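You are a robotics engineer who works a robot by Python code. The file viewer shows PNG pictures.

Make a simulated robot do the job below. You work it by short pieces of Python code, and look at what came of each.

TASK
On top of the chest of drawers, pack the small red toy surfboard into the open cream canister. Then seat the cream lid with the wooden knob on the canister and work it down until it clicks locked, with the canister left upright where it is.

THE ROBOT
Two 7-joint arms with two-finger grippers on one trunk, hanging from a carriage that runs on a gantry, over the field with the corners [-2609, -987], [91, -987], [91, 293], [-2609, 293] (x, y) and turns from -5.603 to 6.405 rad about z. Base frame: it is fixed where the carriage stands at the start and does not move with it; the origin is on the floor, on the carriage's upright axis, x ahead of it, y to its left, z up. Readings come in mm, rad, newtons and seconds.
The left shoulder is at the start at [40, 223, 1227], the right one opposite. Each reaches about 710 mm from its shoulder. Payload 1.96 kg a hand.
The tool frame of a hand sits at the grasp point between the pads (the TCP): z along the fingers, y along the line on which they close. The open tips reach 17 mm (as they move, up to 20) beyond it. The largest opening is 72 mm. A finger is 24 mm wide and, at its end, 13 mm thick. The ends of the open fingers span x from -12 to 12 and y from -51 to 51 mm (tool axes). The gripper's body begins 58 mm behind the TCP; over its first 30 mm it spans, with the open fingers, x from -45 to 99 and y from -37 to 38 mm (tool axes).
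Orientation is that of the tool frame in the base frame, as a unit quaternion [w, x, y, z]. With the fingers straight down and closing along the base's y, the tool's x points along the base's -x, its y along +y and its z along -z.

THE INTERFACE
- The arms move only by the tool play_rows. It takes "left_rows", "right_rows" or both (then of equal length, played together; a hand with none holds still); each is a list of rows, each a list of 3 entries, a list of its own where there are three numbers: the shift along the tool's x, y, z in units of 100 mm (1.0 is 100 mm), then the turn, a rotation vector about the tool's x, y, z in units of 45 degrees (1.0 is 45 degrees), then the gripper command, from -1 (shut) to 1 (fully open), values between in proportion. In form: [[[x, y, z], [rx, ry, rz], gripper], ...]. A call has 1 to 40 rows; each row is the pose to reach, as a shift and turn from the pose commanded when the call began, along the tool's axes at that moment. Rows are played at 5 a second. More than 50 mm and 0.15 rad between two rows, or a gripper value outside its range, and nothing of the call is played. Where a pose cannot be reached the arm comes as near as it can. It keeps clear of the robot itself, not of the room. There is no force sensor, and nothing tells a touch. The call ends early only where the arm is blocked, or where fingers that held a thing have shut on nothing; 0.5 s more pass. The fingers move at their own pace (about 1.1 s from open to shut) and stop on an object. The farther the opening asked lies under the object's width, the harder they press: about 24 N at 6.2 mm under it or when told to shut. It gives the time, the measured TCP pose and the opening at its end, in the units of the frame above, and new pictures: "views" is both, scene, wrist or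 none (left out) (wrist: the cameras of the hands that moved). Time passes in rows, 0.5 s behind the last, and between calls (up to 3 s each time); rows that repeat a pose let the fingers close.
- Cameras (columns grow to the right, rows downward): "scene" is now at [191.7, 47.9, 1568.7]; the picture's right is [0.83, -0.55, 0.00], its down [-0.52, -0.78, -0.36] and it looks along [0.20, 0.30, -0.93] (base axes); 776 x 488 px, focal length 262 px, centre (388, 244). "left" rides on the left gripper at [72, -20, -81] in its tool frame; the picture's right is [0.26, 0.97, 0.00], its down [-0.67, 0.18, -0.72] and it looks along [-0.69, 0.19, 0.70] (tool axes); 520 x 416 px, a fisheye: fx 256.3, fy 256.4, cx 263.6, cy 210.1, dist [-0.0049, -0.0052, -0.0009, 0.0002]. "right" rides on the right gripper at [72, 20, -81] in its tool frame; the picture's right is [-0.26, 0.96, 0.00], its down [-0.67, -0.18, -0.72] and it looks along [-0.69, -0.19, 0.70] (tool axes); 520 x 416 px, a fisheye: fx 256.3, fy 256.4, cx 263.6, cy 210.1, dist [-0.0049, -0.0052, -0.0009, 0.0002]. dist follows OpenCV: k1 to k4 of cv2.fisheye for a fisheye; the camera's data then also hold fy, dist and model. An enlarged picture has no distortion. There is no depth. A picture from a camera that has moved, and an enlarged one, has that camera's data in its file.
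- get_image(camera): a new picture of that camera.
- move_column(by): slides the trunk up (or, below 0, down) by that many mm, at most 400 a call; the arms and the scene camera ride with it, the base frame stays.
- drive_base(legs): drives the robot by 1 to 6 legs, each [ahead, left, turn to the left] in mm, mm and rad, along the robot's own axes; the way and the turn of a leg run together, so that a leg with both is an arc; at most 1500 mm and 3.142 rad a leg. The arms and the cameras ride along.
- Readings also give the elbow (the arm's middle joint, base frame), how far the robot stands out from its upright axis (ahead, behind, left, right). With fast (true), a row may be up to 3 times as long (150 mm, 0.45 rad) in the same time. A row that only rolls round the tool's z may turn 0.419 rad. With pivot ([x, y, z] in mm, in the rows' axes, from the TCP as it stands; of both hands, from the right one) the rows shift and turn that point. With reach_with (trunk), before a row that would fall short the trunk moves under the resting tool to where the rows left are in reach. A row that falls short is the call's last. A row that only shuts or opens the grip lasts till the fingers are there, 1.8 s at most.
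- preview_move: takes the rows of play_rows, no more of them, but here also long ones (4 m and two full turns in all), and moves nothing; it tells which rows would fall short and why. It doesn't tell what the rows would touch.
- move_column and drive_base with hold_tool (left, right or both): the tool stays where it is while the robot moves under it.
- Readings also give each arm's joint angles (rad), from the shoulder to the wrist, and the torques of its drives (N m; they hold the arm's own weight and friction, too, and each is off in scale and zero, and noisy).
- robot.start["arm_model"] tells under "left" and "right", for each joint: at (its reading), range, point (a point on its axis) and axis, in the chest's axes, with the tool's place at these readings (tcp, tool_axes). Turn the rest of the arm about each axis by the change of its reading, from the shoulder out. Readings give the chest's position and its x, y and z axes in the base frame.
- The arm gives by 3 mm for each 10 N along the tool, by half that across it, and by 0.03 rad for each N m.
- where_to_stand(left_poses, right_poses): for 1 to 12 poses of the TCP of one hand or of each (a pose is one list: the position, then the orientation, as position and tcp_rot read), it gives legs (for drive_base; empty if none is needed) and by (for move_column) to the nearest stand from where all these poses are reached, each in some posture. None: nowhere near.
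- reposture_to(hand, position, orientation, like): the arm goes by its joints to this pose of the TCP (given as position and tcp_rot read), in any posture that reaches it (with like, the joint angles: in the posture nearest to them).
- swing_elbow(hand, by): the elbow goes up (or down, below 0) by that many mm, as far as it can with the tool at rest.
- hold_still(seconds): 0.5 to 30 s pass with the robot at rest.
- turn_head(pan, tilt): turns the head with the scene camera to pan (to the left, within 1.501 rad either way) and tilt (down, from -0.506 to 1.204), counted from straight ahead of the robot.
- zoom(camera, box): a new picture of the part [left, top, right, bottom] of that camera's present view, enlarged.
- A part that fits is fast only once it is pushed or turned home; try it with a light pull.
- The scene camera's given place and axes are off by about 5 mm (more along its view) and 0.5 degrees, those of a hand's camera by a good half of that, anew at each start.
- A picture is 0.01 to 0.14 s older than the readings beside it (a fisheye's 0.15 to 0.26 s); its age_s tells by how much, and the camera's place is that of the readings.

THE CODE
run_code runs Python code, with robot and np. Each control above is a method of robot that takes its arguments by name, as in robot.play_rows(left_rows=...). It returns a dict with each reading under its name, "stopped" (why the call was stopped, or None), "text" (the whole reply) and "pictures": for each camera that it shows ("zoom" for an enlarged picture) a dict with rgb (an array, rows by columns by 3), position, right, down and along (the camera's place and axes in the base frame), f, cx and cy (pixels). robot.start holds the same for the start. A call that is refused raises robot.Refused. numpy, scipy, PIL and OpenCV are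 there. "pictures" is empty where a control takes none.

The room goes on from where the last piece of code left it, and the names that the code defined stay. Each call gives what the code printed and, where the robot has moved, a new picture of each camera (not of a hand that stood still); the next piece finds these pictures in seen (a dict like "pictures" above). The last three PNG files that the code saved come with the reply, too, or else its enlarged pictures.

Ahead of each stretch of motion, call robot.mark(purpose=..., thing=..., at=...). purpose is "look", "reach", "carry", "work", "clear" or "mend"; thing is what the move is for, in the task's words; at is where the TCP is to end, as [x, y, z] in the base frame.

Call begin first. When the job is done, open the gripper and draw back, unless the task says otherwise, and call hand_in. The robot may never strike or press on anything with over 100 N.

Request:
begin()

```text
The code runs in /workdir/runs/start0.
t: 0.0
left_position: [246.9, 342.5, 1168.4]
left_tcp_rot: [0.0, 0.0, 1.0, 0.0]
left_gripper_width: 72.2
left_joint angles: [2.96, -0.319, -0.873, 2.306, -0.56, -0.885, -0.414]
left_joint torques: [5.11, -1.8, -1.87, -4.7, -0.03, -0.1, -0.06]
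left_elbow: [102.0, 162.6, 1471.4]
right_position: [310.0, 34.2, 1160.2]
right_tcp_rot: [0.001, -0.001, 1.0, 0.0]
right_gripper_width: 72.2
right_joint angles: [2.484, -0.098, 1.223, 1.635, 1.03, -0.874, 0.246]
right_joint torques: [8.94, 6.14, 2.82, -3.98, -0.01, -0.02, 0.04]
right_elbow: [202.9, -172.9, 1424.3]
trunk travel left (down, up): [-550.0, 290.0]
robot x, y, heading: [-1.3, 1.8, -0.005]
stands out: [354.0, 94.0, 394.0, 278.0]
chest position: [0.4, 0.5, 1226.7]
chest axes: [[1.0, 0.0, 0.0], [0.0, 1.0, 0.0], [0.0, 0.0, 1.0]]
head pan, tilt: [0.984, 1.197]
at 0 s; pictures: scene, right, left
```

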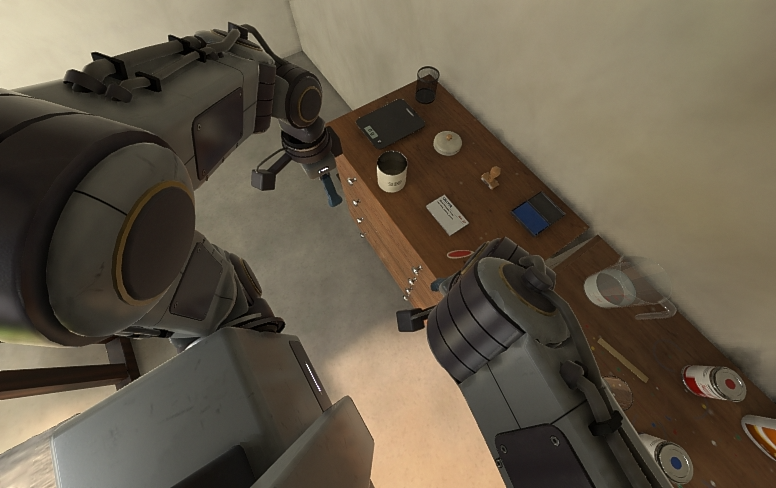

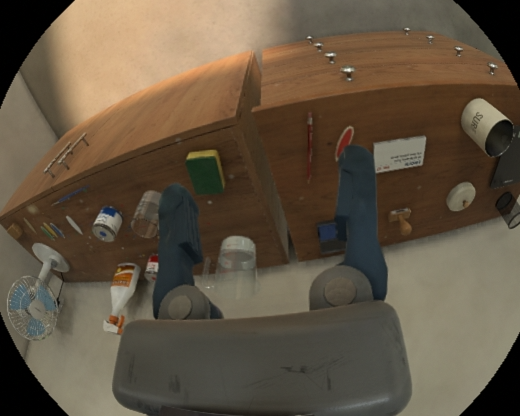

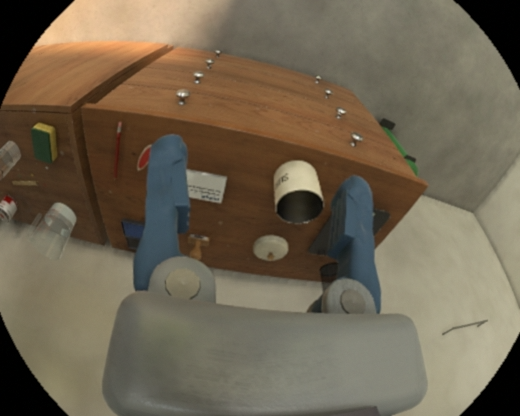

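```python
import json
from PIL import Image
print(robot.start.keys())
print(robot.start['text'])
for k,v in robot.start['pictures'].items():
    print(k,{a:(b if a!='rgb' else b.shape) for a,b in v.items()})
print(json.dumps(robot.start['arm_model'],default=lambda o: np.asarray(o).tolist()))
z1=robot.zoom(camera='scene',box=[350,110,490,220])
z2=robot.zoom(camera='scene',box=[420,215,520,290])
z3=robot.zoom(camera='left',box=[230,140,350,270])
for i,z in enumerate([z1,z2,z3]):
    p=z['pictures']['zoom']; print({a:(b if a!='rgb' else b.shape) for a,b in p.items()})
    Image.fromarray(p['rgb']).save(f'z{i}.png')
```

```text
dict_keys(['stopped', 'text', 't', 'left_position', 'left_tcp_rot', 'left_gripper_width', 'left_joint angles', 'left_joint torques', 'left_elbow', 'right_position', 'right_tcp_rot', 'right_gripper_width', 'right_joint angles', 'right_joint torques', 'right_elbow', 'trunk travel left (down, up)', 'robot x, y, heading', 'stands out', 'chest position', 'chest axes', 'head pan, tilt', 'pictures', 'arm_model'])
t: 0.0
left_position: [246.9, 342.5, 1168.4]
left_tcp_rot: [0.0, 0.0, 1.0, 0.0]
left_gripper_width: 72.2
left_joint angles: [2.96, -0.319, -0.873, 2.306, -0.56, -0.885, -0.414]
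left_joint torques: [5.11, -1.8, -1.87, -4.7, -0.03, -0.1, -0.06]
left_elbow: [102.0, 162.6, 1471.4]
right_position: [310.0, 34.2, 1160.2]
right_tcp_rot: [0.001, -0.001, 1.0, 0.0]
right_gripper_width: 72.2
right_joint angles: [2.484, -0.098, 1.223, 1.635, 1.03, -0.874, 0.246]
right_joint torques: [8.94, 6.14, 2.82, -3.98, -0.01, -0.02, 0.04]
right_elbow: [202.9, -172.9, 1424.3]
trunk travel left (down, up): [-550.0, 290.0]
robot x, y, heading: [-1.3, 1.8, -0.005]
stands out: [354.0, 94.0, 394.0, 278.0]
chest position: [0.4, 0.5, 1226.7]
chest axes: [[1.0, 0.0, 0.0], [0.0, 1.0, 0.0], [0.0, 0.0, 1.0]]
head pan, tilt: [0.984, 1.197]
scene {'position': array([ 191.7,   47.9, 1568.7]), 'right': array([ 0.8331, -0.5532,  0.    ]), 'down': array([-0.515 , -0.7756, -0.365 ]), 'along': array([ 0.2019,  0.3041, -0.931 ]), 'f': 261.9, 'cx': 388.0, 'cy': 244.0, 'age_s': 0.015, 'rgb': (488, 776, 3)}
right {'position': array([ 237.4,   55.4, 1242. ]), 'right': array([ 0.2616,  0.9651, -0.0014]), 'down': array([ 0.6725, -0.1812,  0.7175]), 'along': array([ 0.6923, -0.1887, -0.6966]), 'f': 256.3, 'cx': 263.6, 'cy': 210.1, 'fy': 256.4, 'dist': array([-0.0049, -0.0052, -0.0009,  0.0002]), 'model': 'fisheye', 'age_s': 0.185, 'rgb': (416, 520, 3)}
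left {'position': array([ 177.1,  322.7, 1249.5]), 'right': array([-0.2607,  0.9654,  0.0013]), 'down': array([0.6748, 0.1812, 0.7154]), 'along': array([ 0.6904,  0.1874, -0.6987]), 'f': 256.3, 'cx': 263.6, 'cy': 210.1, 'fy': 256.4, 'dist': array([-0.0049, -0.0052, -0.0009,  0.0002]), 'model': 'fisheye', 'age_s': 0.156, 'rgb': (416, 520, 3)}
{"left": {"at": [2.96008, -0.31887, -0.87197, 2.30541, -0.56008, -0.88436, -0.41347], "range": [[-1.15192, 2.96706], [-0.40143, 2.56563], [-2.56563, 2.56563], [0.03491, 2.51327], [-1.46608, 1.46608], [-2.00713, 2.00713], [-3.00197, 3.00197]], "point": [[40.0, 157.9, 0.0], [40.0, 222.7, 0.0], [53.4, 198.2, 73.0], [103.4, 161.1, 246.7], [198.5, 321.1, 158.6], [247.6, 342.7, 114.7], [247.6, 342.7, 59.7]], "axis": [[0.0, -1.0, 0.0], [-0.9836, 0.0, 0.1806], [-0.1714, 0.3136, -0.934], [-0.7166, 0.6109, 0.3367], [0.5804, 0.2546, 0.7735], [0.4016, -0.9158, 0.0001], [0.0, 0.0001, 1.0]], "slides": [false, false, false, false, false, false, false], "tcp": [247.6, 342.7, -58.3], "tool_axes": [[-1.0, 0.0001, 0.0], [0.0001, 1.0, -0.0001], [0.0, -0.0001, -1.0]]}, "right": {"at": [2.48395, -0.09756, 1.22365, 1.6345, 1.02992, -0.87424, 0.24574], "range": [[-1.15192, 2.96706], [-0.40143, 2.56563], [-2.56563, 2.56563], [0.03491, 2.51327], [-1.46608, 1.46608], [-2.00713, 2.00713], [-3.00197, 3.00197]], "point": [[40.0, -157.9, 0.0], [40.0, -222.7, 0.0], [87.6, -215.1, 61.6], [204.4, -171.3, 197.5], [257.2, 22.3, 151.5], [308.9, 35.3, 107.1], [309.0, 35.3, 52.1]], "axis": [[0.0, -1.0, 0.0], [0.7915, 0.0, -0.6112], [0.6083, 0.0974, 0.7877], [-0.7645, 0.3386, 0.5485], [-0.6206, -0.1568, -0.7683], [0.2444, -0.9697, 0.0005], [0.0019, 0.0, -1.0]], "slides": [false, false, false, false, false, false, false], "tcp": [309.2, 35.3, -65.9], "tool_axes": [[-1.0, -0.0011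, -0.0019], [-0.0011, 1.0, 0.0], [0.0019, 0.0, -1.0]]}}
{'position': array([ 191.7,   47.9, 1568.7]), 'right': array([ 0.8331, -0.5532,  0.    ]), 'down': array([-0.515 , -0.7756, -0.365 ]), 'along': array([ 0.2019,  0.3041, -0.931 ]), 'f': 1161.7, 'cx': 246.0, 'cy': 594.5, 'age_s': 0.015, 'rgb': (488, 776, 3)}
{'position': array([ 191.7,   47.9, 1568.7]), 'right': array([ 0.8331, -0.5532,  0.    ]), 'down': array([-0.515 , -0.7756, -0.365 ]), 'along': array([ 0.2019,  0.3041, -0.931 ]), 'f': 1703.8, 'cx': -145.5, 'cy': 188.7, 'age_s': 0.015, 'rgb': (488, 776, 3)}
{'position': array([ 177.1,  322.7, 1249.5]), 'right': array([-0.2607,  0.9654,  0.0013]), 'down': array([0.6748, 0.1812, 0.7154]), 'along': array([ 0.6904,  0.1874, -0.6987]), 'f': 962.5, 'cx': 151.6, 'cy': 281.1, 'age_s': 0.156, 'rgb': (520, 520, 3)}
at 0 s; pictures: z0.png, z1.png, z2.png
```

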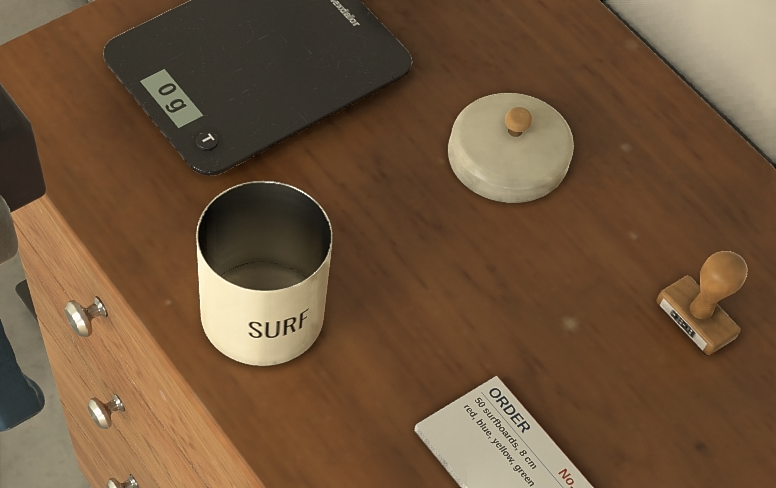

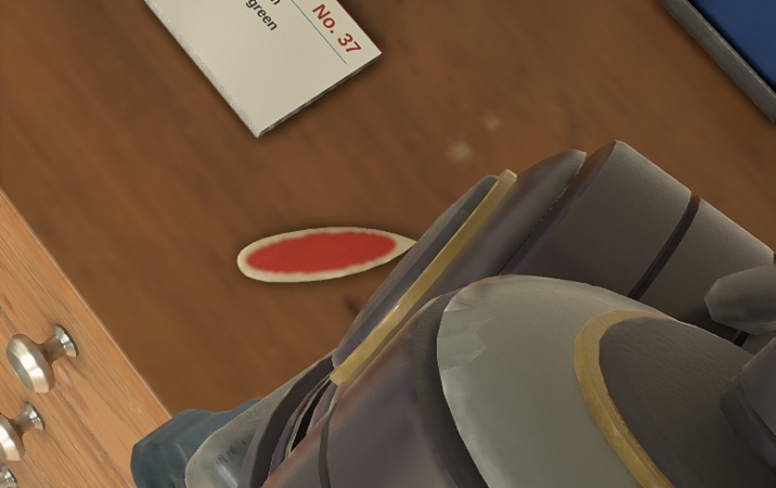

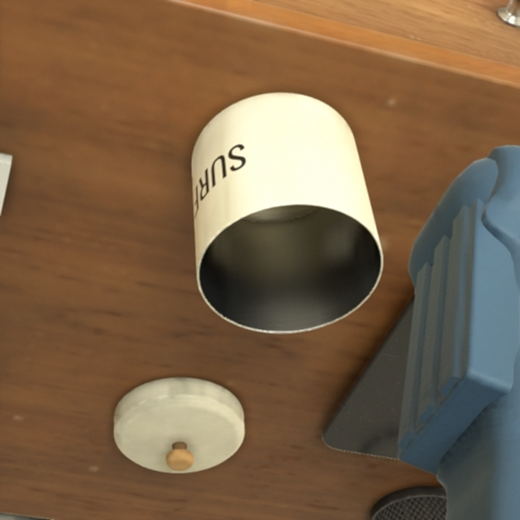

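```python
import cv2
def Z(cam,box,name=None):
    p=robot.zoom(camera=cam,box=box)['pictures']['zoom']
    if name: Image.fromarray(p['rgb']).save(name+'.png')
    return p
def ray(p,u,v):
    if p.get('model')=='fisheye':
        K=np.array([[p['f'],0,p['cx']],[0,p['fy'],p['cy']],[0,0,1.]])
        x,y=cv2.fisheye.undistortPoints(np.array([[[u,v]]],float),K,np.array(p['dist']))[0,0]
    else:
        x=(u-p['cx'])/p['f']; y=(v-p['cy'])/p['f']
    d=x*np.array(p['right'])+y*np.array(p['down'])+np.array(p['along'])
    return np.array(p['position'],float),d/np.linalg.norm(d)
def proj(p,P):
    P=np.atleast_2d(P)-p['position']
    c=np.stack([P@p['right'],P@p['down'],P@p['along']],1)
    if p.get('model')=='fisheye':
        r=np.hypot(c[:,0],c[:,1]); th=np.arctan2(r,c[:,2]); k=p['dist']
        td=th*(1+k[0]*th**2+k[1]*th**4+k[2]*th**6+k[3]*th**8)
        return np.stack([p['cx']+p['f']*td*c[:,0]/r,p['cy']+p['fy']*td*c[:,1]/r],1)
    return np.stack([p['cx']+p['f']*c[:,0]/c[:,2],p['cy']+p['f']*c[:,1]/c[:,2]],1)
def tri(obs):
    A=np.zeros((3,3));b=np.zeros(3);R=[]
    for p,u,v in obs:
        o,d=ray(p,u,v);M=np.eye(3)-np.outer(d,d);A+=M;b+=M@o;R.append((o,M))
    X=np.linalg.solve(A,b)
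    return X,[float(np.linalg.norm(M@(X-o))) for o,M in R]
def onz(p,u,v,z):
    o,d=ray(p,u,v);return o+d*(z-o[2])/d[2]
np.set_printoptions(precision=3,suppress=True)
sc_can=Z('scene',[353,145,433,196],'a')
sc_lid=Z('scene',[415,122,480,163],'b')
l_lid=Z('left',[246,224,296,274],'c')
l_can=Z('left',[262,155,336,229])
sc_wide=z1['pictures']['zoom']; sc_surf=z2['pictures']['zoom']; l_wide=z3['pictures']['zoom']
```

```text
at 0 s; pictures: a.png, b.png, c.png
```

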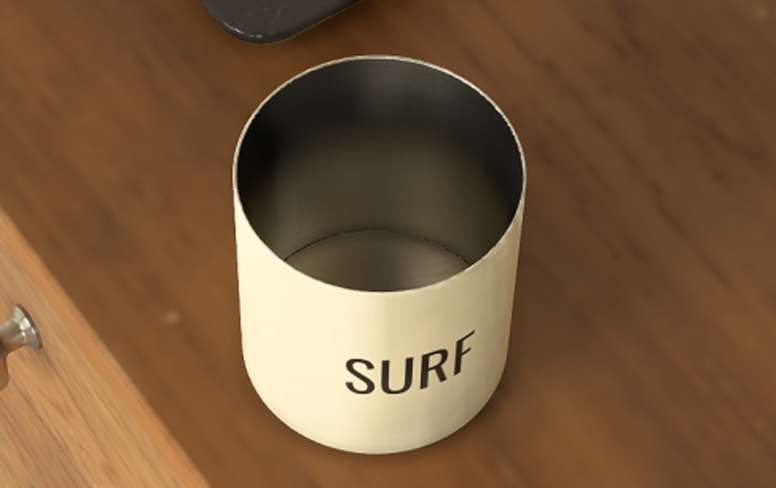

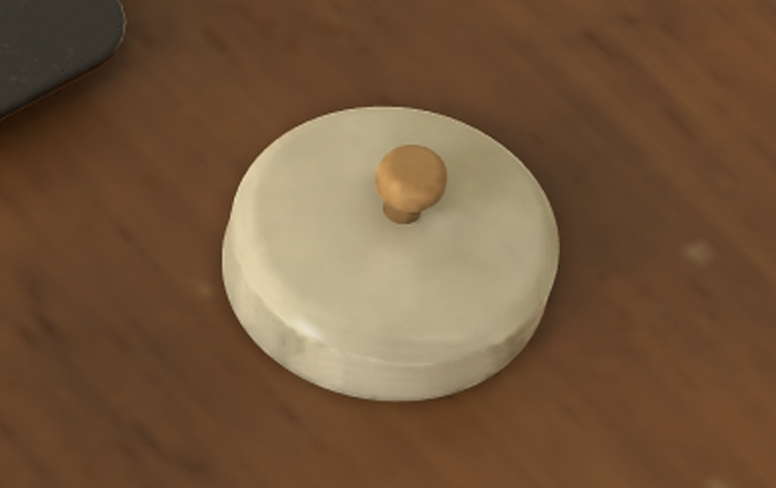

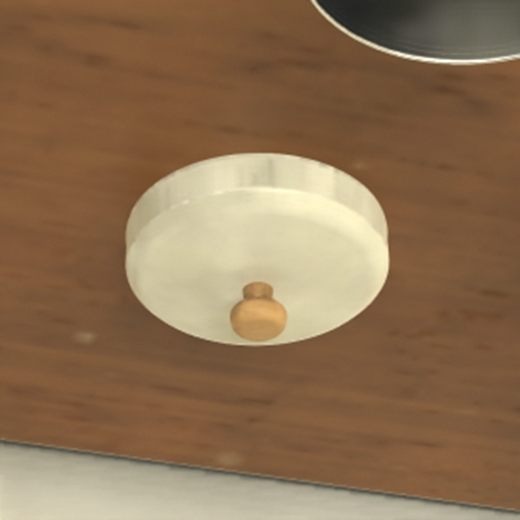

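```python
Image.fromarray(l_can['rgb']).save('a.png')
r_surf=Z('right',[315,112,375,172],'b')
l_surf=Z('left',[118,128,178,188],'c')
r_can=Z('right',[440,90,520,220])
```

```text
at 0 s; pictures: a.png, b.png, c.png
```

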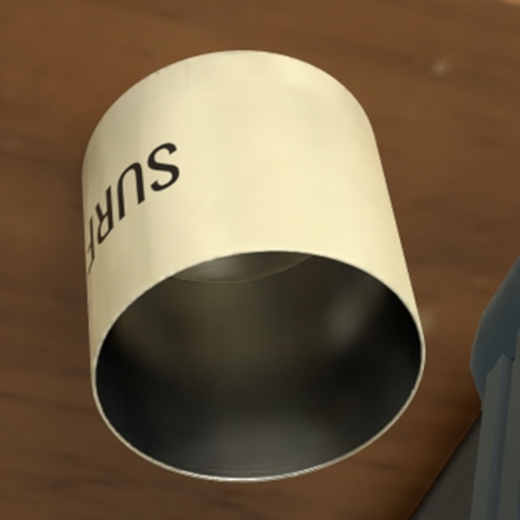

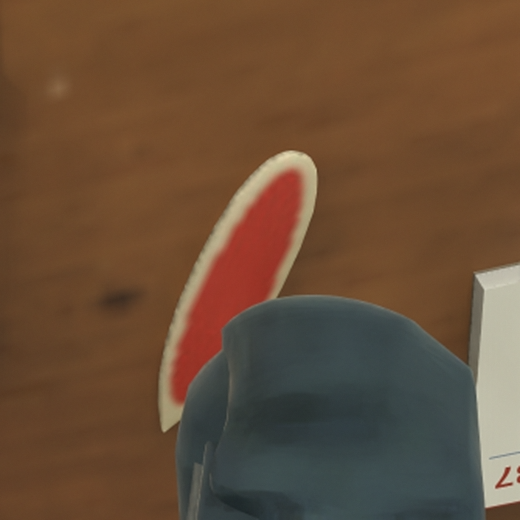

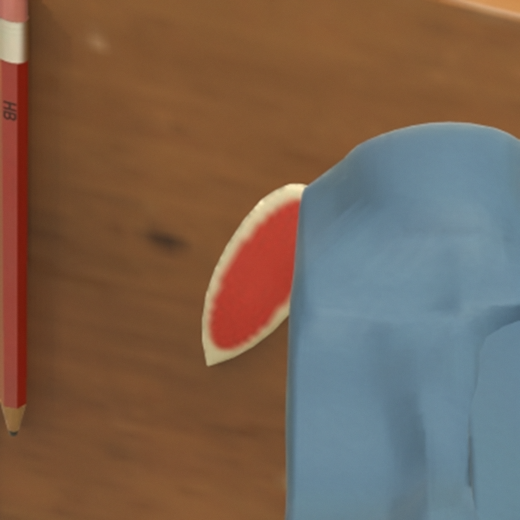

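```python
print('dark spot',tri([(r_surf,119,298),(l_surf,165,239),(sc_surf,351,306)]))
print('dark spot',tri([(r_surf,119,298),(l_surf,165,239)]))
print('white spot',tri([(r_surf,58,87),(l_surf,97,42)]))
print('nose',tri([(r_surf,165,433),(l_surf,208,366),(sc_surf,420,241)]))
print('nose',tri([(r_surf,165,433),(l_surf,208,366)]))
print('tail',tri([(r_surf,299,152),(sc_surf,238,263)]))
print('red tail',tri([(r_surf,296,169),(sc_surf,247,262)]))
print('red nose',tri([(r_surf,177,402),(sc_surf,396,244),(l_surf,220,348)]))
print('knob',tri([(sc_lid,411,177),(l_lid,259,319)]))
print('stem',tri([(sc_lid,402,210),(l_lid,258,291)]))
print('spot',tri([(sc_lid,697,252),(l_lid,85,337)]))
print('spot',tri([(sc_can,171,318),(l_can,441,68)]))
print('rim',tri([(sc_can,379,173),(l_can,258,366)]))
Image.fromarray(r_can['rgb']).save('a.png')
```

```text
dark spot (array([519.662, 117.192, 804.897]), [2.9377073820580373, 0.9041362680848289, 2.4338872487046777])
dark spot (array([523.389, 115.348, 800.429]), [1.1527990601720495, 1.152799060172117])
white spot (array([459.163, 104.997, 800.472]), [1.25836661336102, 1.2583666133612337])
nose (array([566.865, 125.249, 806.082]), [1.813456945078026, 0.8828939711798256, 1.1421270987831666])
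nose (array([569.091, 124.46 , 803.853]), [1.0979261569572454, 1.0979261569573218])
tail (array([485.049, 162.033, 814.219]), [2.224197015862094, 2.2241970158621904])
red tail (array([486.682, 159.687, 819.3  ]), [1.8165030104189432, 1.8165030104189062])
red nose (array([556.915, 129.889, 806.419]), [2.312784040258978, 1.9230319609918818, 0.4477448920872803])
knob (array([752.43 , 500.855, 847.193]), [0.7295622086090295, 0.7295622086088732])
stem (array([751.961, 500.404, 835.016]), [0.4363142474329515, 0.43631424743300157])
spot (array([836.659, 452.711, 809.603]), [0.6005256735422546, 0.6005256735420812])
spot (array([438.454, 529.116, 815.231]), [0.17029962934362539, 0.17029962934368875])
rim (array([496.619, 483.951, 899.802]), [1.330822393461904, 1.330822393462046])
at 0 s; pictures: a.png
```

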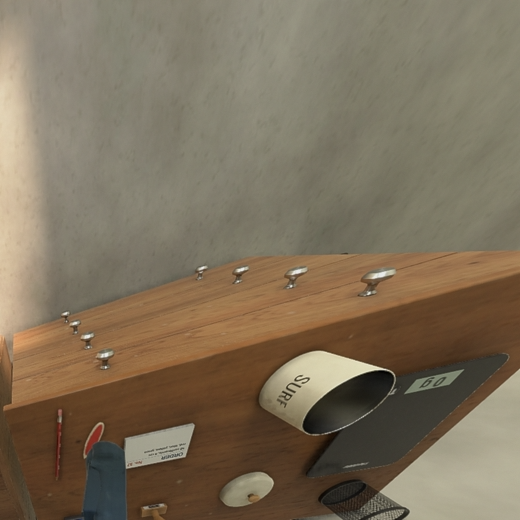

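```python
def ortho(p,z,x0,x1,y0,y1,s=1.0):
    # image: up = +x, left = +y
    xs=np.arange(x1,x0,-1/s); ys=np.arange(y1,y0,-1/s)
    X,Y=np.meshgrid(xs,ys,indexing='ij')
    P=np.stack([X.ravel(),Y.ravel(),np.full(X.size,z)],1)
    uv=proj(p,P).astype(np.float32)
    return cv2.remap(p['rgb'],uv[:,0].reshape(X.shape)-0.5,uv[:,1].reshape(X.shape)-0.5,cv2.INTER_LINEAR)
sc_card=Z('scene',[405,188,490,241],'a')
l_card=Z('left',[175,155,237,217],'b')
r_card=Z('right',[368,122,432,186],'c')
```

```text
at 0 s; pictures: a.png, b.png, c.png
```

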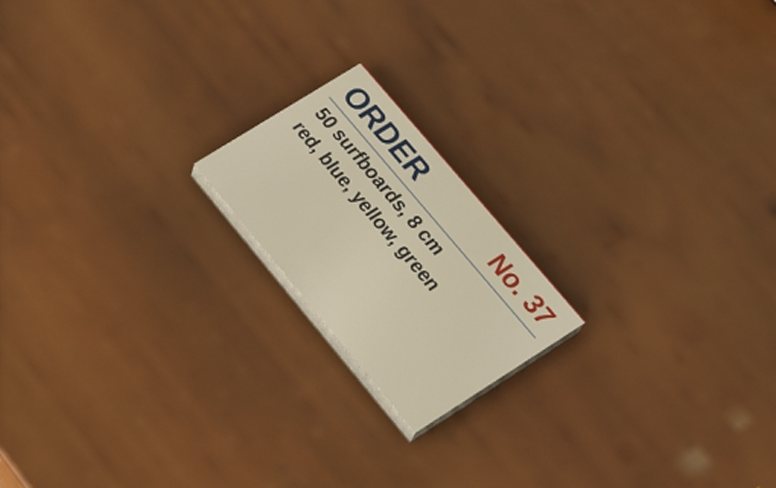

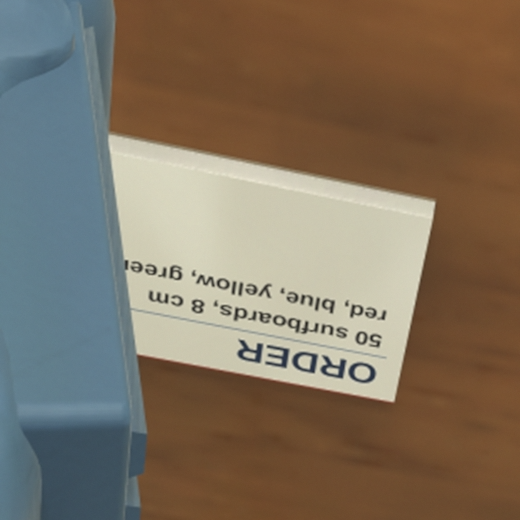

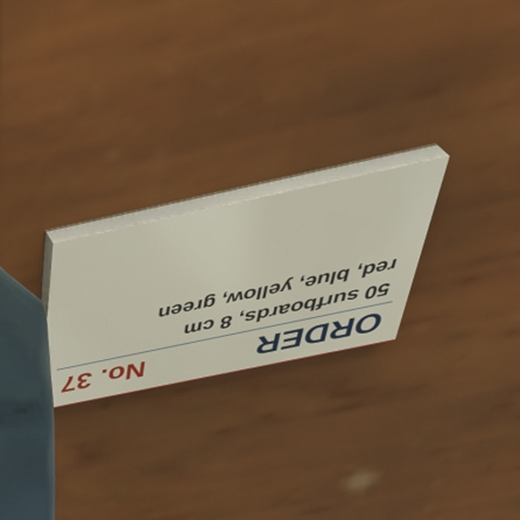

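```python
r_can=Z('right',[458,96,518,160],'a')
r_lid=Z('right',[441,177,481,217],'b')
sc_all=Z('scene',[300,50,640,300],'c')
for p in (r_can,r_lid,sc_can,l_can): print({a:(b if a!='rgb' else b.shape) for a,b in p.items()})
```

```text
{'position': array([ 237.4,   55.4, 1242. ]), 'right': array([ 0.262,  0.965, -0.001]), 'down': array([ 0.672, -0.181,  0.718]), 'along': array([ 0.692, -0.189, -0.697]), 'f': 619.2, 'cx': -602.2, 'cy': 588.9, 'age_s': 0.185, 'rgb': (520, 520, 3)}
{'position': array([ 237.4,   55.4, 1242. ]), 'right': array([ 0.262,  0.965, -0.001]), 'down': array([ 0.672, -0.181,  0.718]), 'along': array([ 0.692, -0.189, -0.697]), 'f': 1603.7, 'cx': -1337.0, 'cy': 371.8, 'age_s': 0.185, 'rgb': (520, 520, 3)}
{'position': array([ 191.7,   47.9, 1568.7]), 'right': array([ 0.833, -0.553,  0.   ]), 'down': array([-0.515, -0.776, -0.365]), 'along': array([ 0.202,  0.304, -0.931]), 'f': 2505.6, 'cx': 340.2, 'cy': 947.3, 'age_s': 0.015, 'rgb': (488, 776, 3)}
{'position': array([ 177.1,  322.7, 1249.5]), 'right': array([-0.261,  0.965,  0.001]), 'down': array([0.675, 0.181, 0.715]), 'along': array([ 0.69 ,  0.187, -0.699]), 'f': 1724.3, 'cx': 10.5, 'cy': 388.2, 'age_s': 0.156, 'rgb': (520, 520, 3)}
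at 0 s; pictures: a.png, b.png, c.png
```

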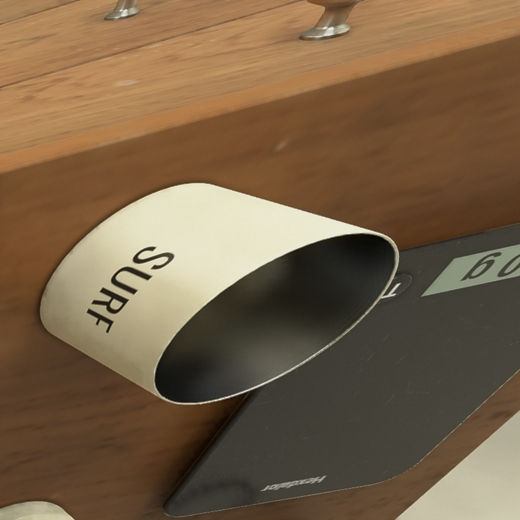

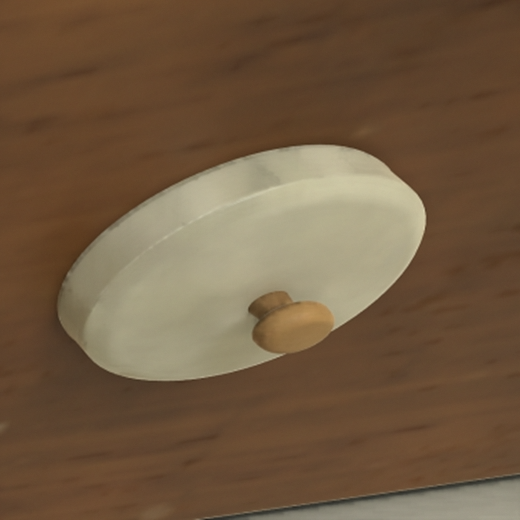

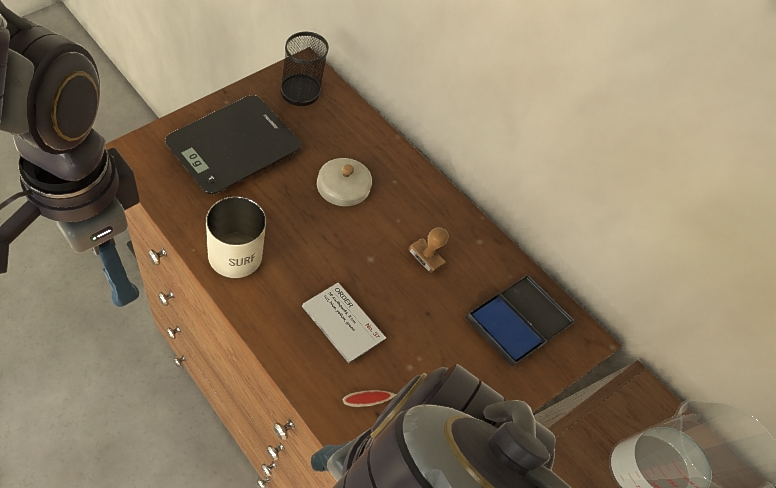

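```python
from scipy.optimize import least_squares
from scipy.spatial.transform import Rotation as Rot, Slerp
for p in (sc_can,sc_lid,sc_wide,sc_surf,sc_card,sc_all): p['cam']='scene'
for p in (l_can,l_lid,l_wide,l_surf,l_card): p['cam']='left'
for p in (r_can,r_lid,r_surf,r_card): p['cam']='right'
CAMS=['scene','left','right']
def corr(p,e):
    A=np.stack([p['right'],p['down'],p['along']],1)
    U,_,Vt=np.linalg.svd(A);A=U@Vt
    B=A@Rot.from_rotvec(e[3:]).as_matrix()
    q=dict(p);q['position']=np.array(p['position'])+A@e[:3];q['right'],q['down'],q['along']=B.T
    return q
# name: (on_table, obs)
PTS={
'dark':(True,[(r_surf,119,298),(l_surf,165,239),(sc_surf,351,306)]),
'w1':(True,[(r_surf,58,87),(l_surf,97,42)]),
'w2':(True,[(sc_lid,697,252),(l_lid,85,337)]),
'w3':(True,[(sc_can,171,318),(l_can,441,68),(r_can,282,145)]),
'w4':(True,[(sc_lid,204,290),(l_lid,359,165),(r_lid,362,131)]),
'w5':(True,[(sc_wide,570,324),(r_card,361,481)]),
'nose':(False,[(r_surf,165,433),(l_surf,208,366)]),
'rednose':(False,[(r_surf,177,402),(sc_surf,396,244),(l_surf,220,348)]),
'tail':(False,[(r_surf,299,152),(sc_surf,238,263)]),
'c1':(False,[(sc_card,361,64),(l_card,394,402),(r_card,396,340)]),
'c2':(False,[(sc_card,193,165),(l_card,433,219),(r_card,449,156)]),
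'c2b':(True,[(sc_card,193,177),(l_card,435,201),(r_card,437,144)]),
'c3':(False,[(sc_card,414,432),(r_card,52,243)]),
'c3b':(True,[(sc_card,411,442),(r_card,47,231)]),
'line':(False,[(sc_card,329,97),(l_card,387,357),(r_card,392,302)]),
'line2':(False,[(sc_card,535,338),(r_card,57,369)]),
'O':(False,[(sc_card,358,100),(l_card,362,372),(r_card,368,323)]),
'knob':(False,[(sc_lid,411,178),(l_lid,259,319),(r_lid,293,327)]),
}
CIRC={
'rim':[(sc_can,[(233,175),(379,55),(526,178),(385,293),(283,262),(470,265),(280,87),(480,88)]),
       (l_can,[(90,380),(250,482),(425,352),(275,250),(170,275),(360,270),(140,452),(370,440)]),
       (r_can,[(154,380),(190,405),(400,255),(362,232),(250,271),(300,364)])],
'base':[(sc_can,[(378,454),(300,432),(455,430),(258,392),(497,385)]),
        (l_can,[(240,50),(160,69),(320,69),(100,125),(360,103)]),
        (r_can,[(195,183),(130,205),(70,253),(41,312)])],
'lidbase':[(sc_lid,[(222,258),(395,401),(300,377),(490,375),(245,328),(535,328)]),
           (l_lid,[(258,153),(180,169),(335,170),(135,208),(378,207)]),
           (r_lid,[(318,145),(200,172),(100,240),(57,308),(370,154)])],
}
def BA(verbose=True):
    names=list(PTS)
    X0=[tri(PTS[n][1])[0] for n in names]
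    x0=np.concatenate([np.zeros(18),[805, 497,484,900,45,45, 752,500,48],np.ravel(X0)])
    def res(x):
        E={c:x[6*i:6*i+6] for i,c in enumerate(CAMS)}
        zt,cx,cy,zr,rr,rb,lx,ly,lr=x[18:27]
        r=[]
        r+=list(E['scene']/np.array([4,4,7,.007,.007,.007]))
        for c in ('left','right'): r+=list(E[c]/np.array([2.5,2.5,4,.005,.005,.005]))
        for i,n in enumerate(names):
            X=x[27+3*i:30+3*i]
            for p,u,v in PTS[n][1]:
                r+=list((proj(corr(p,E[p['cam']]),X)[0]-[u,v])/(p['f']*0.0008+0.5))
            if PTS[n][0]: r.append((X[2]-zt)/0.3)
        for n,(c,z,R) in {'rim':((cx,cy),zr,rr),'base':((cx,cy),zt,rb),'lidbase':((lx,ly),zt,lr)}.items():
            for p,uv in CIRC[n]:
                q=corr(p,E[p['cam']])
                for u,v in uv: r.append((np.linalg.norm(onz(q,u,v,z)[:2]-c)-R)/0.8)
        return np.array(r)
    s=least_squares(res,x0,loss='soft_l1',x_scale='jac')
    sd=np.sqrt(np.diag(np.linalg.inv(s.jac.T@s.jac)))
    x=s.x
    if verbose:
        print('cost',s.cost,len(s.fun),np.abs(s.fun).max())
        for i,c in enumerate(CAMS): print(c,x[6*i:6*i+6])
        print('zt,cx,cy,zr,rr,rb,lx,ly,lr',x[18:27],sd[18:27])
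        for i,n in enumerate(names): print(n,x[27+3*i:30+3*i])
    return {c:x[6*i:6*i+6] for i,c in enumerate(CAMS)},x
E,xs=BA()
C=lambda p:corr(p,E[p['cam']])
```

```text
cost 13.324650967776108 170 1.9916268324501374
scene [1.026 0.592 2.806 0.001 0.003 0.001]
left [ 0.106  1.363  0.433  0.001 -0.001 -0.002]
right [-0.367 -1.122 -1.525 -0.     0.002 -0.   ]
zt,cx,cy,zr,rr,rb,lx,ly,lr [804.656 501.494 484.502 897.456  47.439  47.472 758.163 501.046  49.443] [7.227 5.322 4.881 5.956 0.696 0.778 8.918 5.494 0.878]
dark [520.439 116.452 804.656]
w1 [456.759 105.916 804.635]
w2 [844.007 453.169 804.663]
w3 [445.633 533.145 804.619]
w4 [707.469 525.479 804.615]
w5 [694.8   344.177 804.661]
nose [565.985 125.372 807.7  ]
rednose [557.737 129.536 806.398]
tail [491.303 164.15  802.233]
c1 [613.576 335.595 813.199]
c2 [538.099 335.686 812.468]
c2b [537.868 335.471 804.664]
c3 [539.371 209.631 810.429]
c3b [538.14  209.36  804.654]
line [595.703 330.801 812.428]
line2 [596.261 214.584 811.393]
O [603.375 324.187 812.764]
knob [758.914 501.634 842.427]
at 0 s; pictures: none, as the robot has not moved
```

```python
R0=np.array([[-1,0,0],[0,1,0],[0,0,-1.]])
def ori(yaw,tilt=0,roll=0):
    # yaw about base z (deg); tilt>0: fingers point forward (away from the camera side)
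    return Rot.from_euler('z',yaw,degrees=True).as_matrix()@Rot.from_euler('y',-tilt,degrees=True).as_matrix()@Rot.from_euler('x',roll,degrees=True).as_matrix()@R0
def quat(R):
    q=Rot.from_matrix(R).as_quat(); return [float(q[3]),*map(float,q[:3])]
def mat(q): return Rot.from_quat([q[1],q[2],q[3],q[0]]).as_matrix()
def pose(p,R): return [*map(float,p),*quat(R)]
print(ori(0,25))
for yaw in (0,-27,30):
  for tilt in (0,22,-22):
    ps=[pose([528,145,823],ori(-27.5,tilt)),pose([501,484,960],ori(yaw)),pose([501,484,845],ori(yaw)),pose([758,501,845],ori(yaw)),pose([758,501,930],ori(yaw))]
    try:
        r=robot.where_to_stand(left_poses=ps); print(yaw,tilt,r['text'])
    except robot.Refused as e: print(e)
a=Z('scene',[245,120,375,215],'a')
b=Z('left',[110,120,240,300],'b')
c=Z('left',[290,160,410,320],'c')
```

```text
[[-0.906  0.     0.423]
 [ 0.     1.     0.   ]
 [-0.423  0.    -0.906]]
0 0 legs: [[90.6, 290.0, 0.0], [0.0, 0.0, -1.047]]
by: -100.0
0 22 legs: [[90.6, 290.0, 0.0], [0.0, 0.0, -1.047]]
by: -100.0
0 -22 legs: [[90.6, 290.0, 0.0], [0.0, 0.0, -1.047]]
by: -100.0
-27 0 legs: [[90.6, 290.0, 0.0], [0.0, 0.0, -1.047]]
by: -100.0
-27 22 legs: [[90.6, 290.0, 0.0], [0.0, 0.0, -1.047]]
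by: -100.0
-27 -22 legs: [[90.6, 290.0, 0.0], [0.0, 0.0, -1.047]]
by: -100.0
30 0 legs: [[90.6, 290.0, 0.0], [0.0, 0.0, -1.047]]
by: -100.0
30 22 legs: [[90.6, 290.0, 0.0], [0.0, 0.0, -1.047]]
by: -100.0
30 -22 legs: [[90.6, 290.0, 0.0], [0.0, 0.0, -1.047]]
by: -100.0
at 0 s; pictures: scene, a.png, b.png, c.png
```

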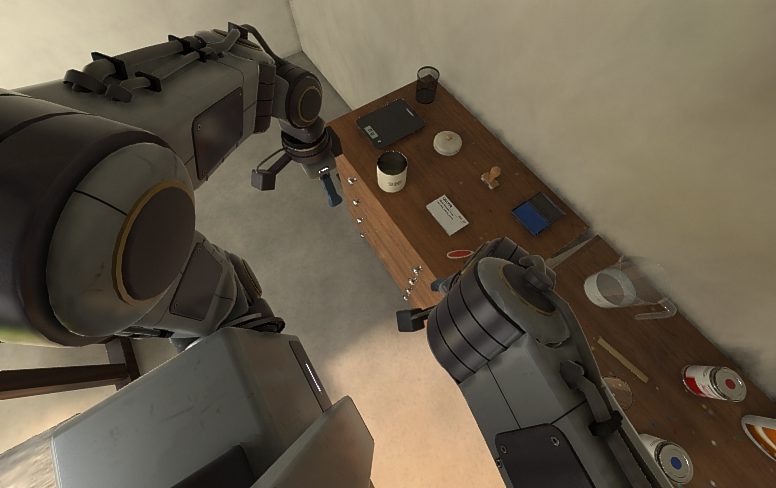

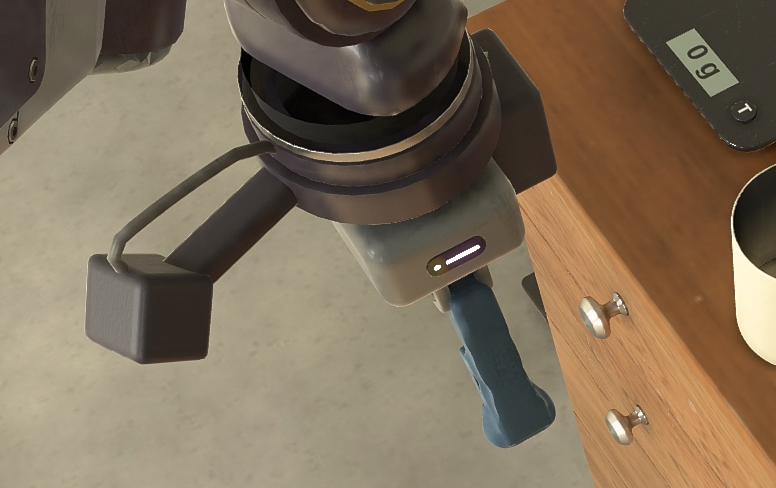

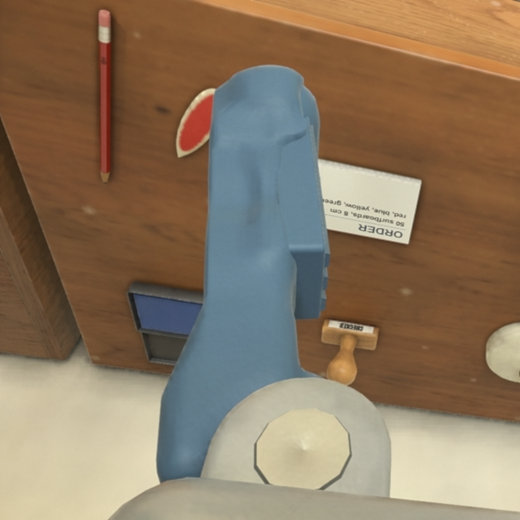

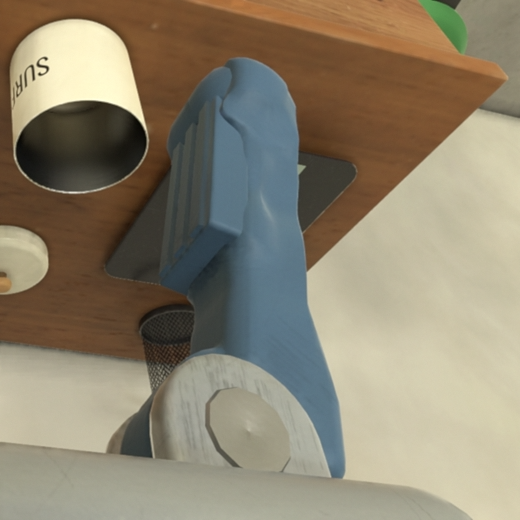

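```python
th=-1.047
M=np.array([[np.sin(th),-(1-np.cos(th))],[1-np.cos(th),np.sin(th)]])/th
al=np.linalg.solve(M,[87,286]);print(al)
robot.mark(purpose='reach',thing='small red toy surfboard',at=[528,145,823])
r=robot.drive_base(legs=[[float(al[0]),float(al[1]),th]])
print(r['text'])
```

```text
[-70.818 304.928]
t: 3.1
left_position: [504.3, 236.9, 1167.9]
left_tcp_rot: [0.0, 0.5, 0.866, 0.0]
left_gripper_width: 72.2
left_joint angles: [2.96, -0.319, -0.873, 2.306, -0.56, -0.885, -0.414]
left_joint torques: [5.51, -1.96, -1.97, -4.62, -0.02, -0.05, -0.09]
left_elbow: [275.6, 268.0, 1473.9]
right_position: [269.1, 29.1, 1160.2]
right_tcp_rot: [0.001, 0.499, 0.867, 0.0]
right_gripper_width: 72.2
right_joint angles: [2.484, -0.098, 1.223, 1.635, 1.03, -0.874, 0.246]
right_joint torques: [8.9, 5.69, 2.89, -4.14, -0.01, -0.02, 0.04]
right_elbow: [36.2, 18.3, 1423.0]
trunk travel left (down, up): [-550.0, 290.0]
robot x, y, heading: [85.3, 278.9, -1.042]
stands out: [354.0, 94.0, 394.0, 278.0]
chest position: [84.7, 279.9, 1226.4]
chest axes: [[0.5009, -0.8655, -0.0001], [0.8655, 0.5009, 0.0], [0.0, -0.0001, 1.0]]
head pan, tilt: [0.984, 1.197]
at 3 s; pictures: scene, right, left
```

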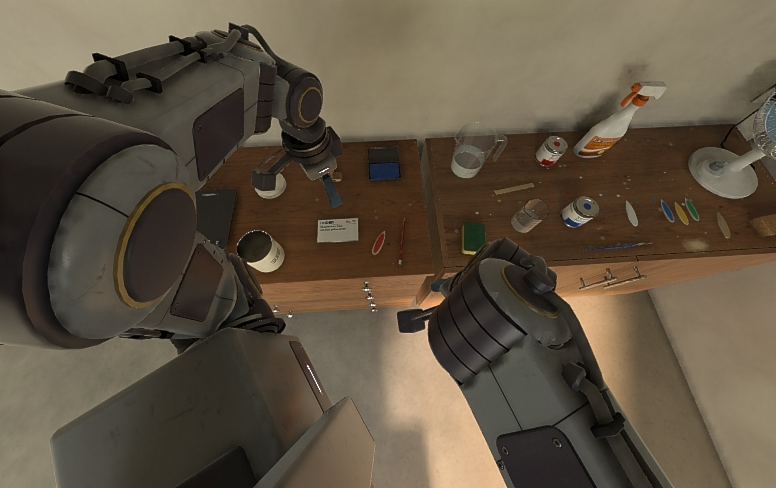

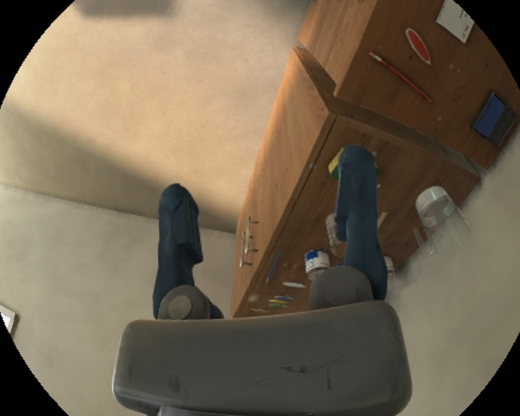

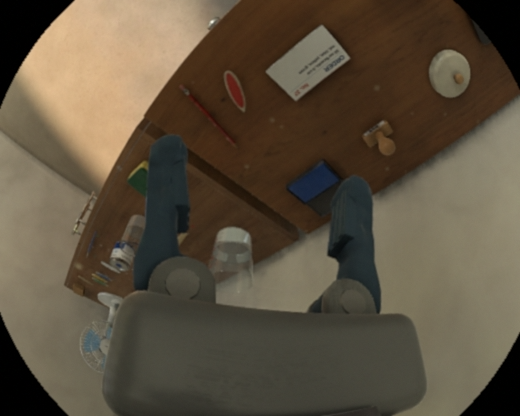

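```python
last=r
VIEW=[1]
def Z(cam,box,name=None):
    p=robot.zoom(camera=cam,box=[int(round(b)) for b in box])['pictures']['zoom']
    p['cam']=cam; p['view']=VIEW[0]
    if name: Image.fromarray(p['rgb']).save(name+'.png')
    return p
s1_surf=Z('scene',[345,220,420,267],'a')
l1_surf=Z('left',[200,55,270,125],'b')
r1_surf=Z('right',[388,16,448,76],'c')
for p in (s1_surf,l1_surf,r1_surf): print({a:(b if a!='rgb' else b.shape) for a,b in p.items()})
```

```text
{'position': array([ 221.5,  137.9, 1568.7]), 'right': array([-0.061, -0.998, -0.   ]), 'down': array([-0.929,  0.057, -0.365]), 'along': array([ 0.364, -0.022, -0.931]), 'f': 2709.3, 'cx': 444.9, 'cy': 249.2, 'age_s': 0.038, 'rgb': (488, 776, 3), 'cam': 'scene', 'view': 1}
{'position': array([ 452.4,  290.6, 1248.5]), 'right': array([ 0.704,  0.711, -0.   ]), 'down': array([ 0.497, -0.492,  0.715]), 'along': array([ 0.508, -0.503, -0.7  ]), 'f': 1416.8, 'cx': 446.4, 'cy': 1008.4, 'age_s': 0.179, 'rgb': (520, 520, 3), 'cam': 'left', 'view': 1}
{'position': array([ 250.1,  101.6, 1240.6]), 'right': array([ 0.966,  0.258, -0.   ]), 'down': array([ 0.18 , -0.674,  0.717]), 'along': array([ 0.184, -0.693, -0.698]), 'f': 800.6, 'cx': -467.1, 'cy': 1030.8, 'age_s': 0.175, 'rgb': (520, 520, 3), 'cam': 'right', 'view': 1}
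at 3 s; pictures: a.png, b.png, c.png
```

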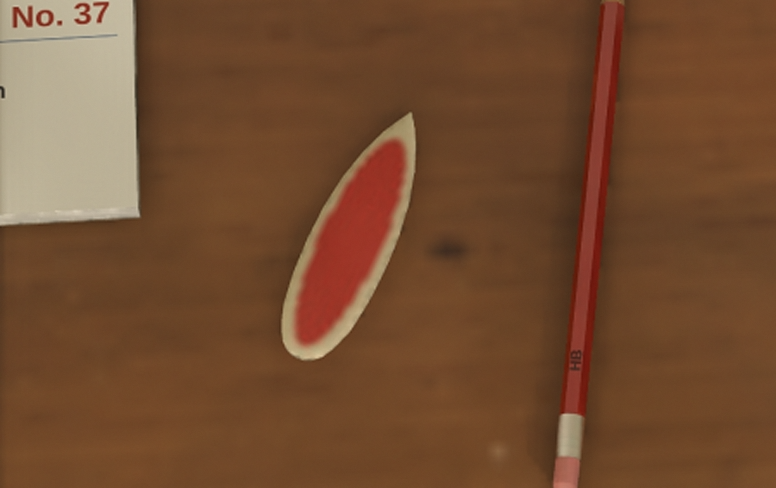

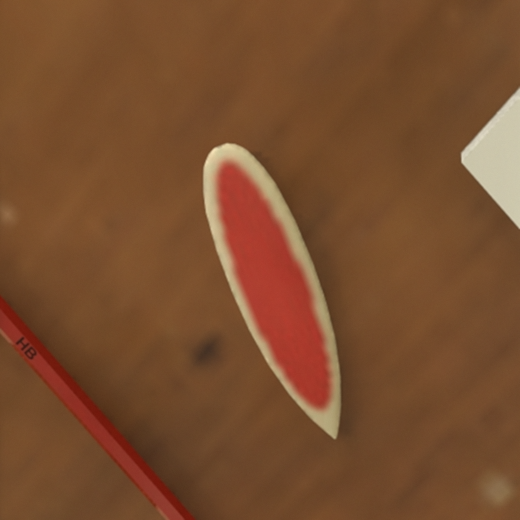

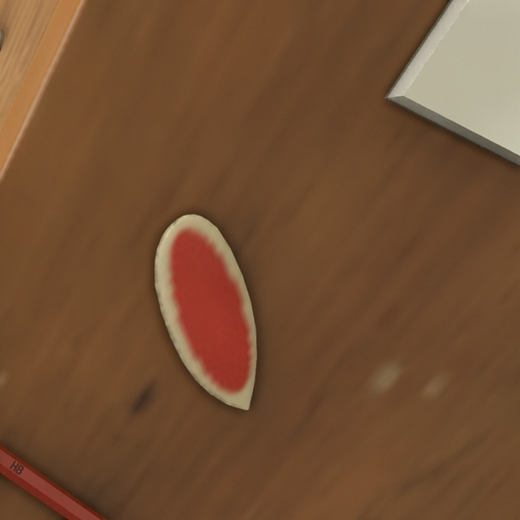

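```python
s1_can=Z('scene',[220,225,300,275],'a')
l1_card=Z('left',[262,18,356,112],'b')
l1_lid=Z('left',[420,44,480,104],'c')
s1_card=Z('scene',[305,209,373,252])
```

```text
at 3 s; pictures: a.png, b.png, c.png
```

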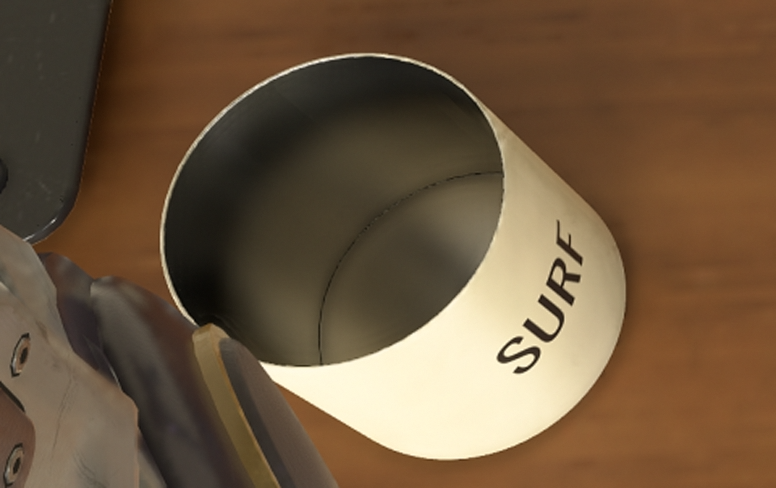

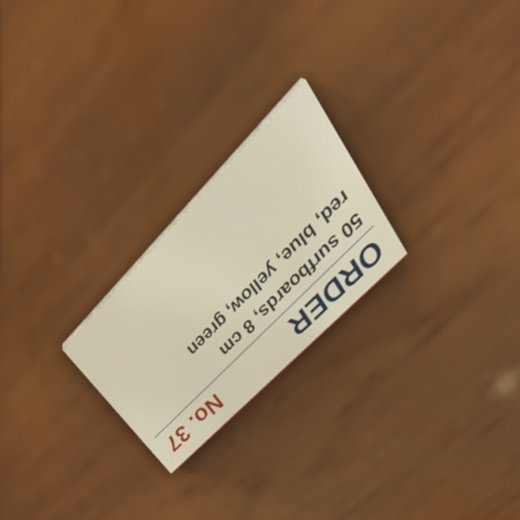

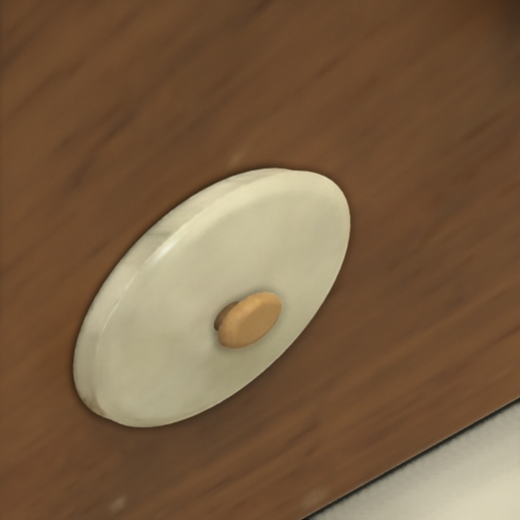

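```python
for p in (sc_can,sc_lid,sc_wide,sc_surf,sc_card,sc_all,l_can,l_lid,l_wide,l_surf,l_card,r_can,r_lid,r_surf,r_card): p['view']=0
def add(n,obs,tab=False):
    if n not in PTS: PTS[n]=(tab,[])
    PTS[n][1].extend(obs)
add('dark',[(s1_surf,449,249),(l1_surf,206,351),(r1_surf,142,399)])
add('w1',[(s1_surf,498,452),(l1_surf,7,214)])
add('w6',[(sc_card,694,461),(l1_surf,496,488),(r1_surf,384,378)],True)
add('nose',[(s1_surf,411,112),(l1_surf,336,439),(r1_surf,248,409)])
add('tail',[(s1_surf,302,360),(l1_surf,222,144),(r1_surf,184,215)])
add('c3',[(s1_surf,139,208),(l1_surf,461,161),(r1_surf,404,96),(l1_card,62,349)])
add('c3b',[(s1_surf,139,217),(r1_surf,387,97)])
add('c1',[(l1_card,407,253)])
add('line',[(l1_card,374,225)])
add('line2',[(l1_card,155,438),(s1_surf,117,35)])
add('O',[(l1_card,368,255)])
add('w5',[(l1_card,505,384)])
add('w2',[(l1_lid,118,504)])
add('knob',[(l1_lid,250,320)])
CIRC['rim'].append((s1_can,[(161,240),(365,53),(505,170),(310,367),(240,96),(440,318),(470,93)]))
CIRC['base'].append((s1_can,[(626,290),(445,460),(560,417),(610,352)]))
CIRC['lidbase'].append((l1_lid,[(73,370),(150,228),(270,168),(100,292),(210,187)]))
def BA(verbose=True):
    names=list(PTS)
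    X0=[tri(PTS[n][1])[0] for n in names]
    vs=sorted({(p['cam'],p['view']) for n in names for p,_,_ in PTS[n][1]}|{(p['cam'],p['view']) for n in CIRC for p,_ in CIRC[n]})
    n0=27+3*len(names)
    x0=np.concatenate([np.zeros(18),[805, 501,484,898,47.4,47.4, 758,500,49.4],np.ravel(X0),np.zeros(6*len(vs))])
    def res(x):
        E={c:x[6*i:6*i+6] for i,c in enumerate(CAMS)}
        V={v:x[n0+6*i:n0+6*i+6] for i,v in enumerate(vs)}
        cache={}
        def cc(p):
            if id(p) not in cache: cache[id(p)]=corr(p,E[p['cam']]+V[(p['cam'],p['view'])])
            return cache[id(p)]
        zt,cx,cy,zr,rr,rb,lx,ly,lr=x[18:27]
        r=[(rr-rb)/0.3]
        r+=list(E['scene']/np.array([4,4,7,.007,.007,.007]))
        for c in ('left','right'): r+=list(E[c]/np.array([2,2,3,.004,.004,.004]))
        for v in vs: r+=list(V[v]/(np.array([.5,.5,.5,.0008,.0008,.0008])*(2 if v[1]==0 else 1)))
        for i,n in enumerate(names):
            X=x[27+3*i:30+3*i]
            for p,u,v in PTS[n][1]:
                d=np.linalg.norm(X-p['position'])
                r+=list((proj(cc(p),X)[0]-[u,v])/(p['f']*(0.6 if n in('tail','knob','rednose') else 0.25)/d+0.7))
            if PTS[n][0]: r.append((X[2]-zt)/0.2)
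        for n,(c,z,R) in {'rim':((cx,cy),zr,rr),'base':((cx,cy),zt,rb),'lidbase':((lx,ly),zt,lr)}.items():
            for p,uv in CIRC[n]:
                q=cc(p)
                for u,v in uv: r.append((np.linalg.norm(onz(q,u,v,z)[:2]-c)-R)/0.5)
        return np.array(r)
    s=least_squares(res,x0,loss='soft_l1',x_scale='jac',max_nfev=25)
    sd=np.sqrt(np.diag(np.linalg.inv(s.jac.T@s.jac)))
    x=s.x
    P={n:x[27+3*i:30+3*i] for i,n in enumerate(names)}
    V={v:x[n0+6*i:n0+6*i+6] for i,v in enumerate(vs)}
    if verbose:
        print('cost',s.cost,len(s.fun),np.abs(s.fun).max())
        for i,c in enumerate(CAMS): print(c,x[6*i:6*i+3],x[6*i+3:6*i+6]*1000,sd[6*i:6*i+3])
        print('zt,cx,cy,zr,rr,rb,lx,ly,lr',x[18:27],sd[18:27])
        for n in ('nose','tail','knob','dark'): print(n,P[n])
        for v in vs: print(v,V[v][:3],V[v][3:]*1000)
    return {c:x[6*i:6*i+6] for i,c in enumerate(CAMS)},x,P,V
import time;t=time.time()
E,xs,P,V=BA();print(time.time()-t)
```

```text
cost 51.10225908874109 280 4.388755901466213
scene [-0.061  0.083  4.402] [0.344 1.572 0.27 ] [2.006 1.946 3.457]
left [-0.394  2.257  0.732] [ 1.536 -2.359 -0.566] [1.964 1.962 1.934]
right [ 0.358 -1.304 -1.131] [ 0.664  3.991 -1.301] [1.243 1.808 1.876]
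zt,cx,cy,zr,rr,rb,lx,ly,lr [803.836 500.732 485.219 896.569  47.456  47.471 756.961 501.798  49.547] [4.445 2.323 3.515 3.783 0.422 0.46  4.252 3.956 0.545]
nose [565.674 126.263 806.528]
tail [488.431 165.226 806.49 ]
knob [757.289 502.256 841.689]
dark [520.183 117.315 803.811]
('left', 0) [ 1.005 -1.057  0.375] [ 1.221  1.699 -1.37 ]
('left', 1) [-0.22   0.33  -0.069] [-0.19  -0.421  0.249]
('right', 0) [-0.156 -0.49   0.331] [ 0.144 -1.073 -0.049]
('right', 1) [ 0.061  0.042 -0.111] [-0.01   0.37  -0.037]
('scene', 0) [ 0.642  0.01  -0.001] [-0.138  0.794  0.418]
('scene', 1) [-0.141 -0.001  0.019] [ 0.039 -0.161 -0.098]
6.38634729385376
at 3 s; pictures: none, as the robot has not moved
```

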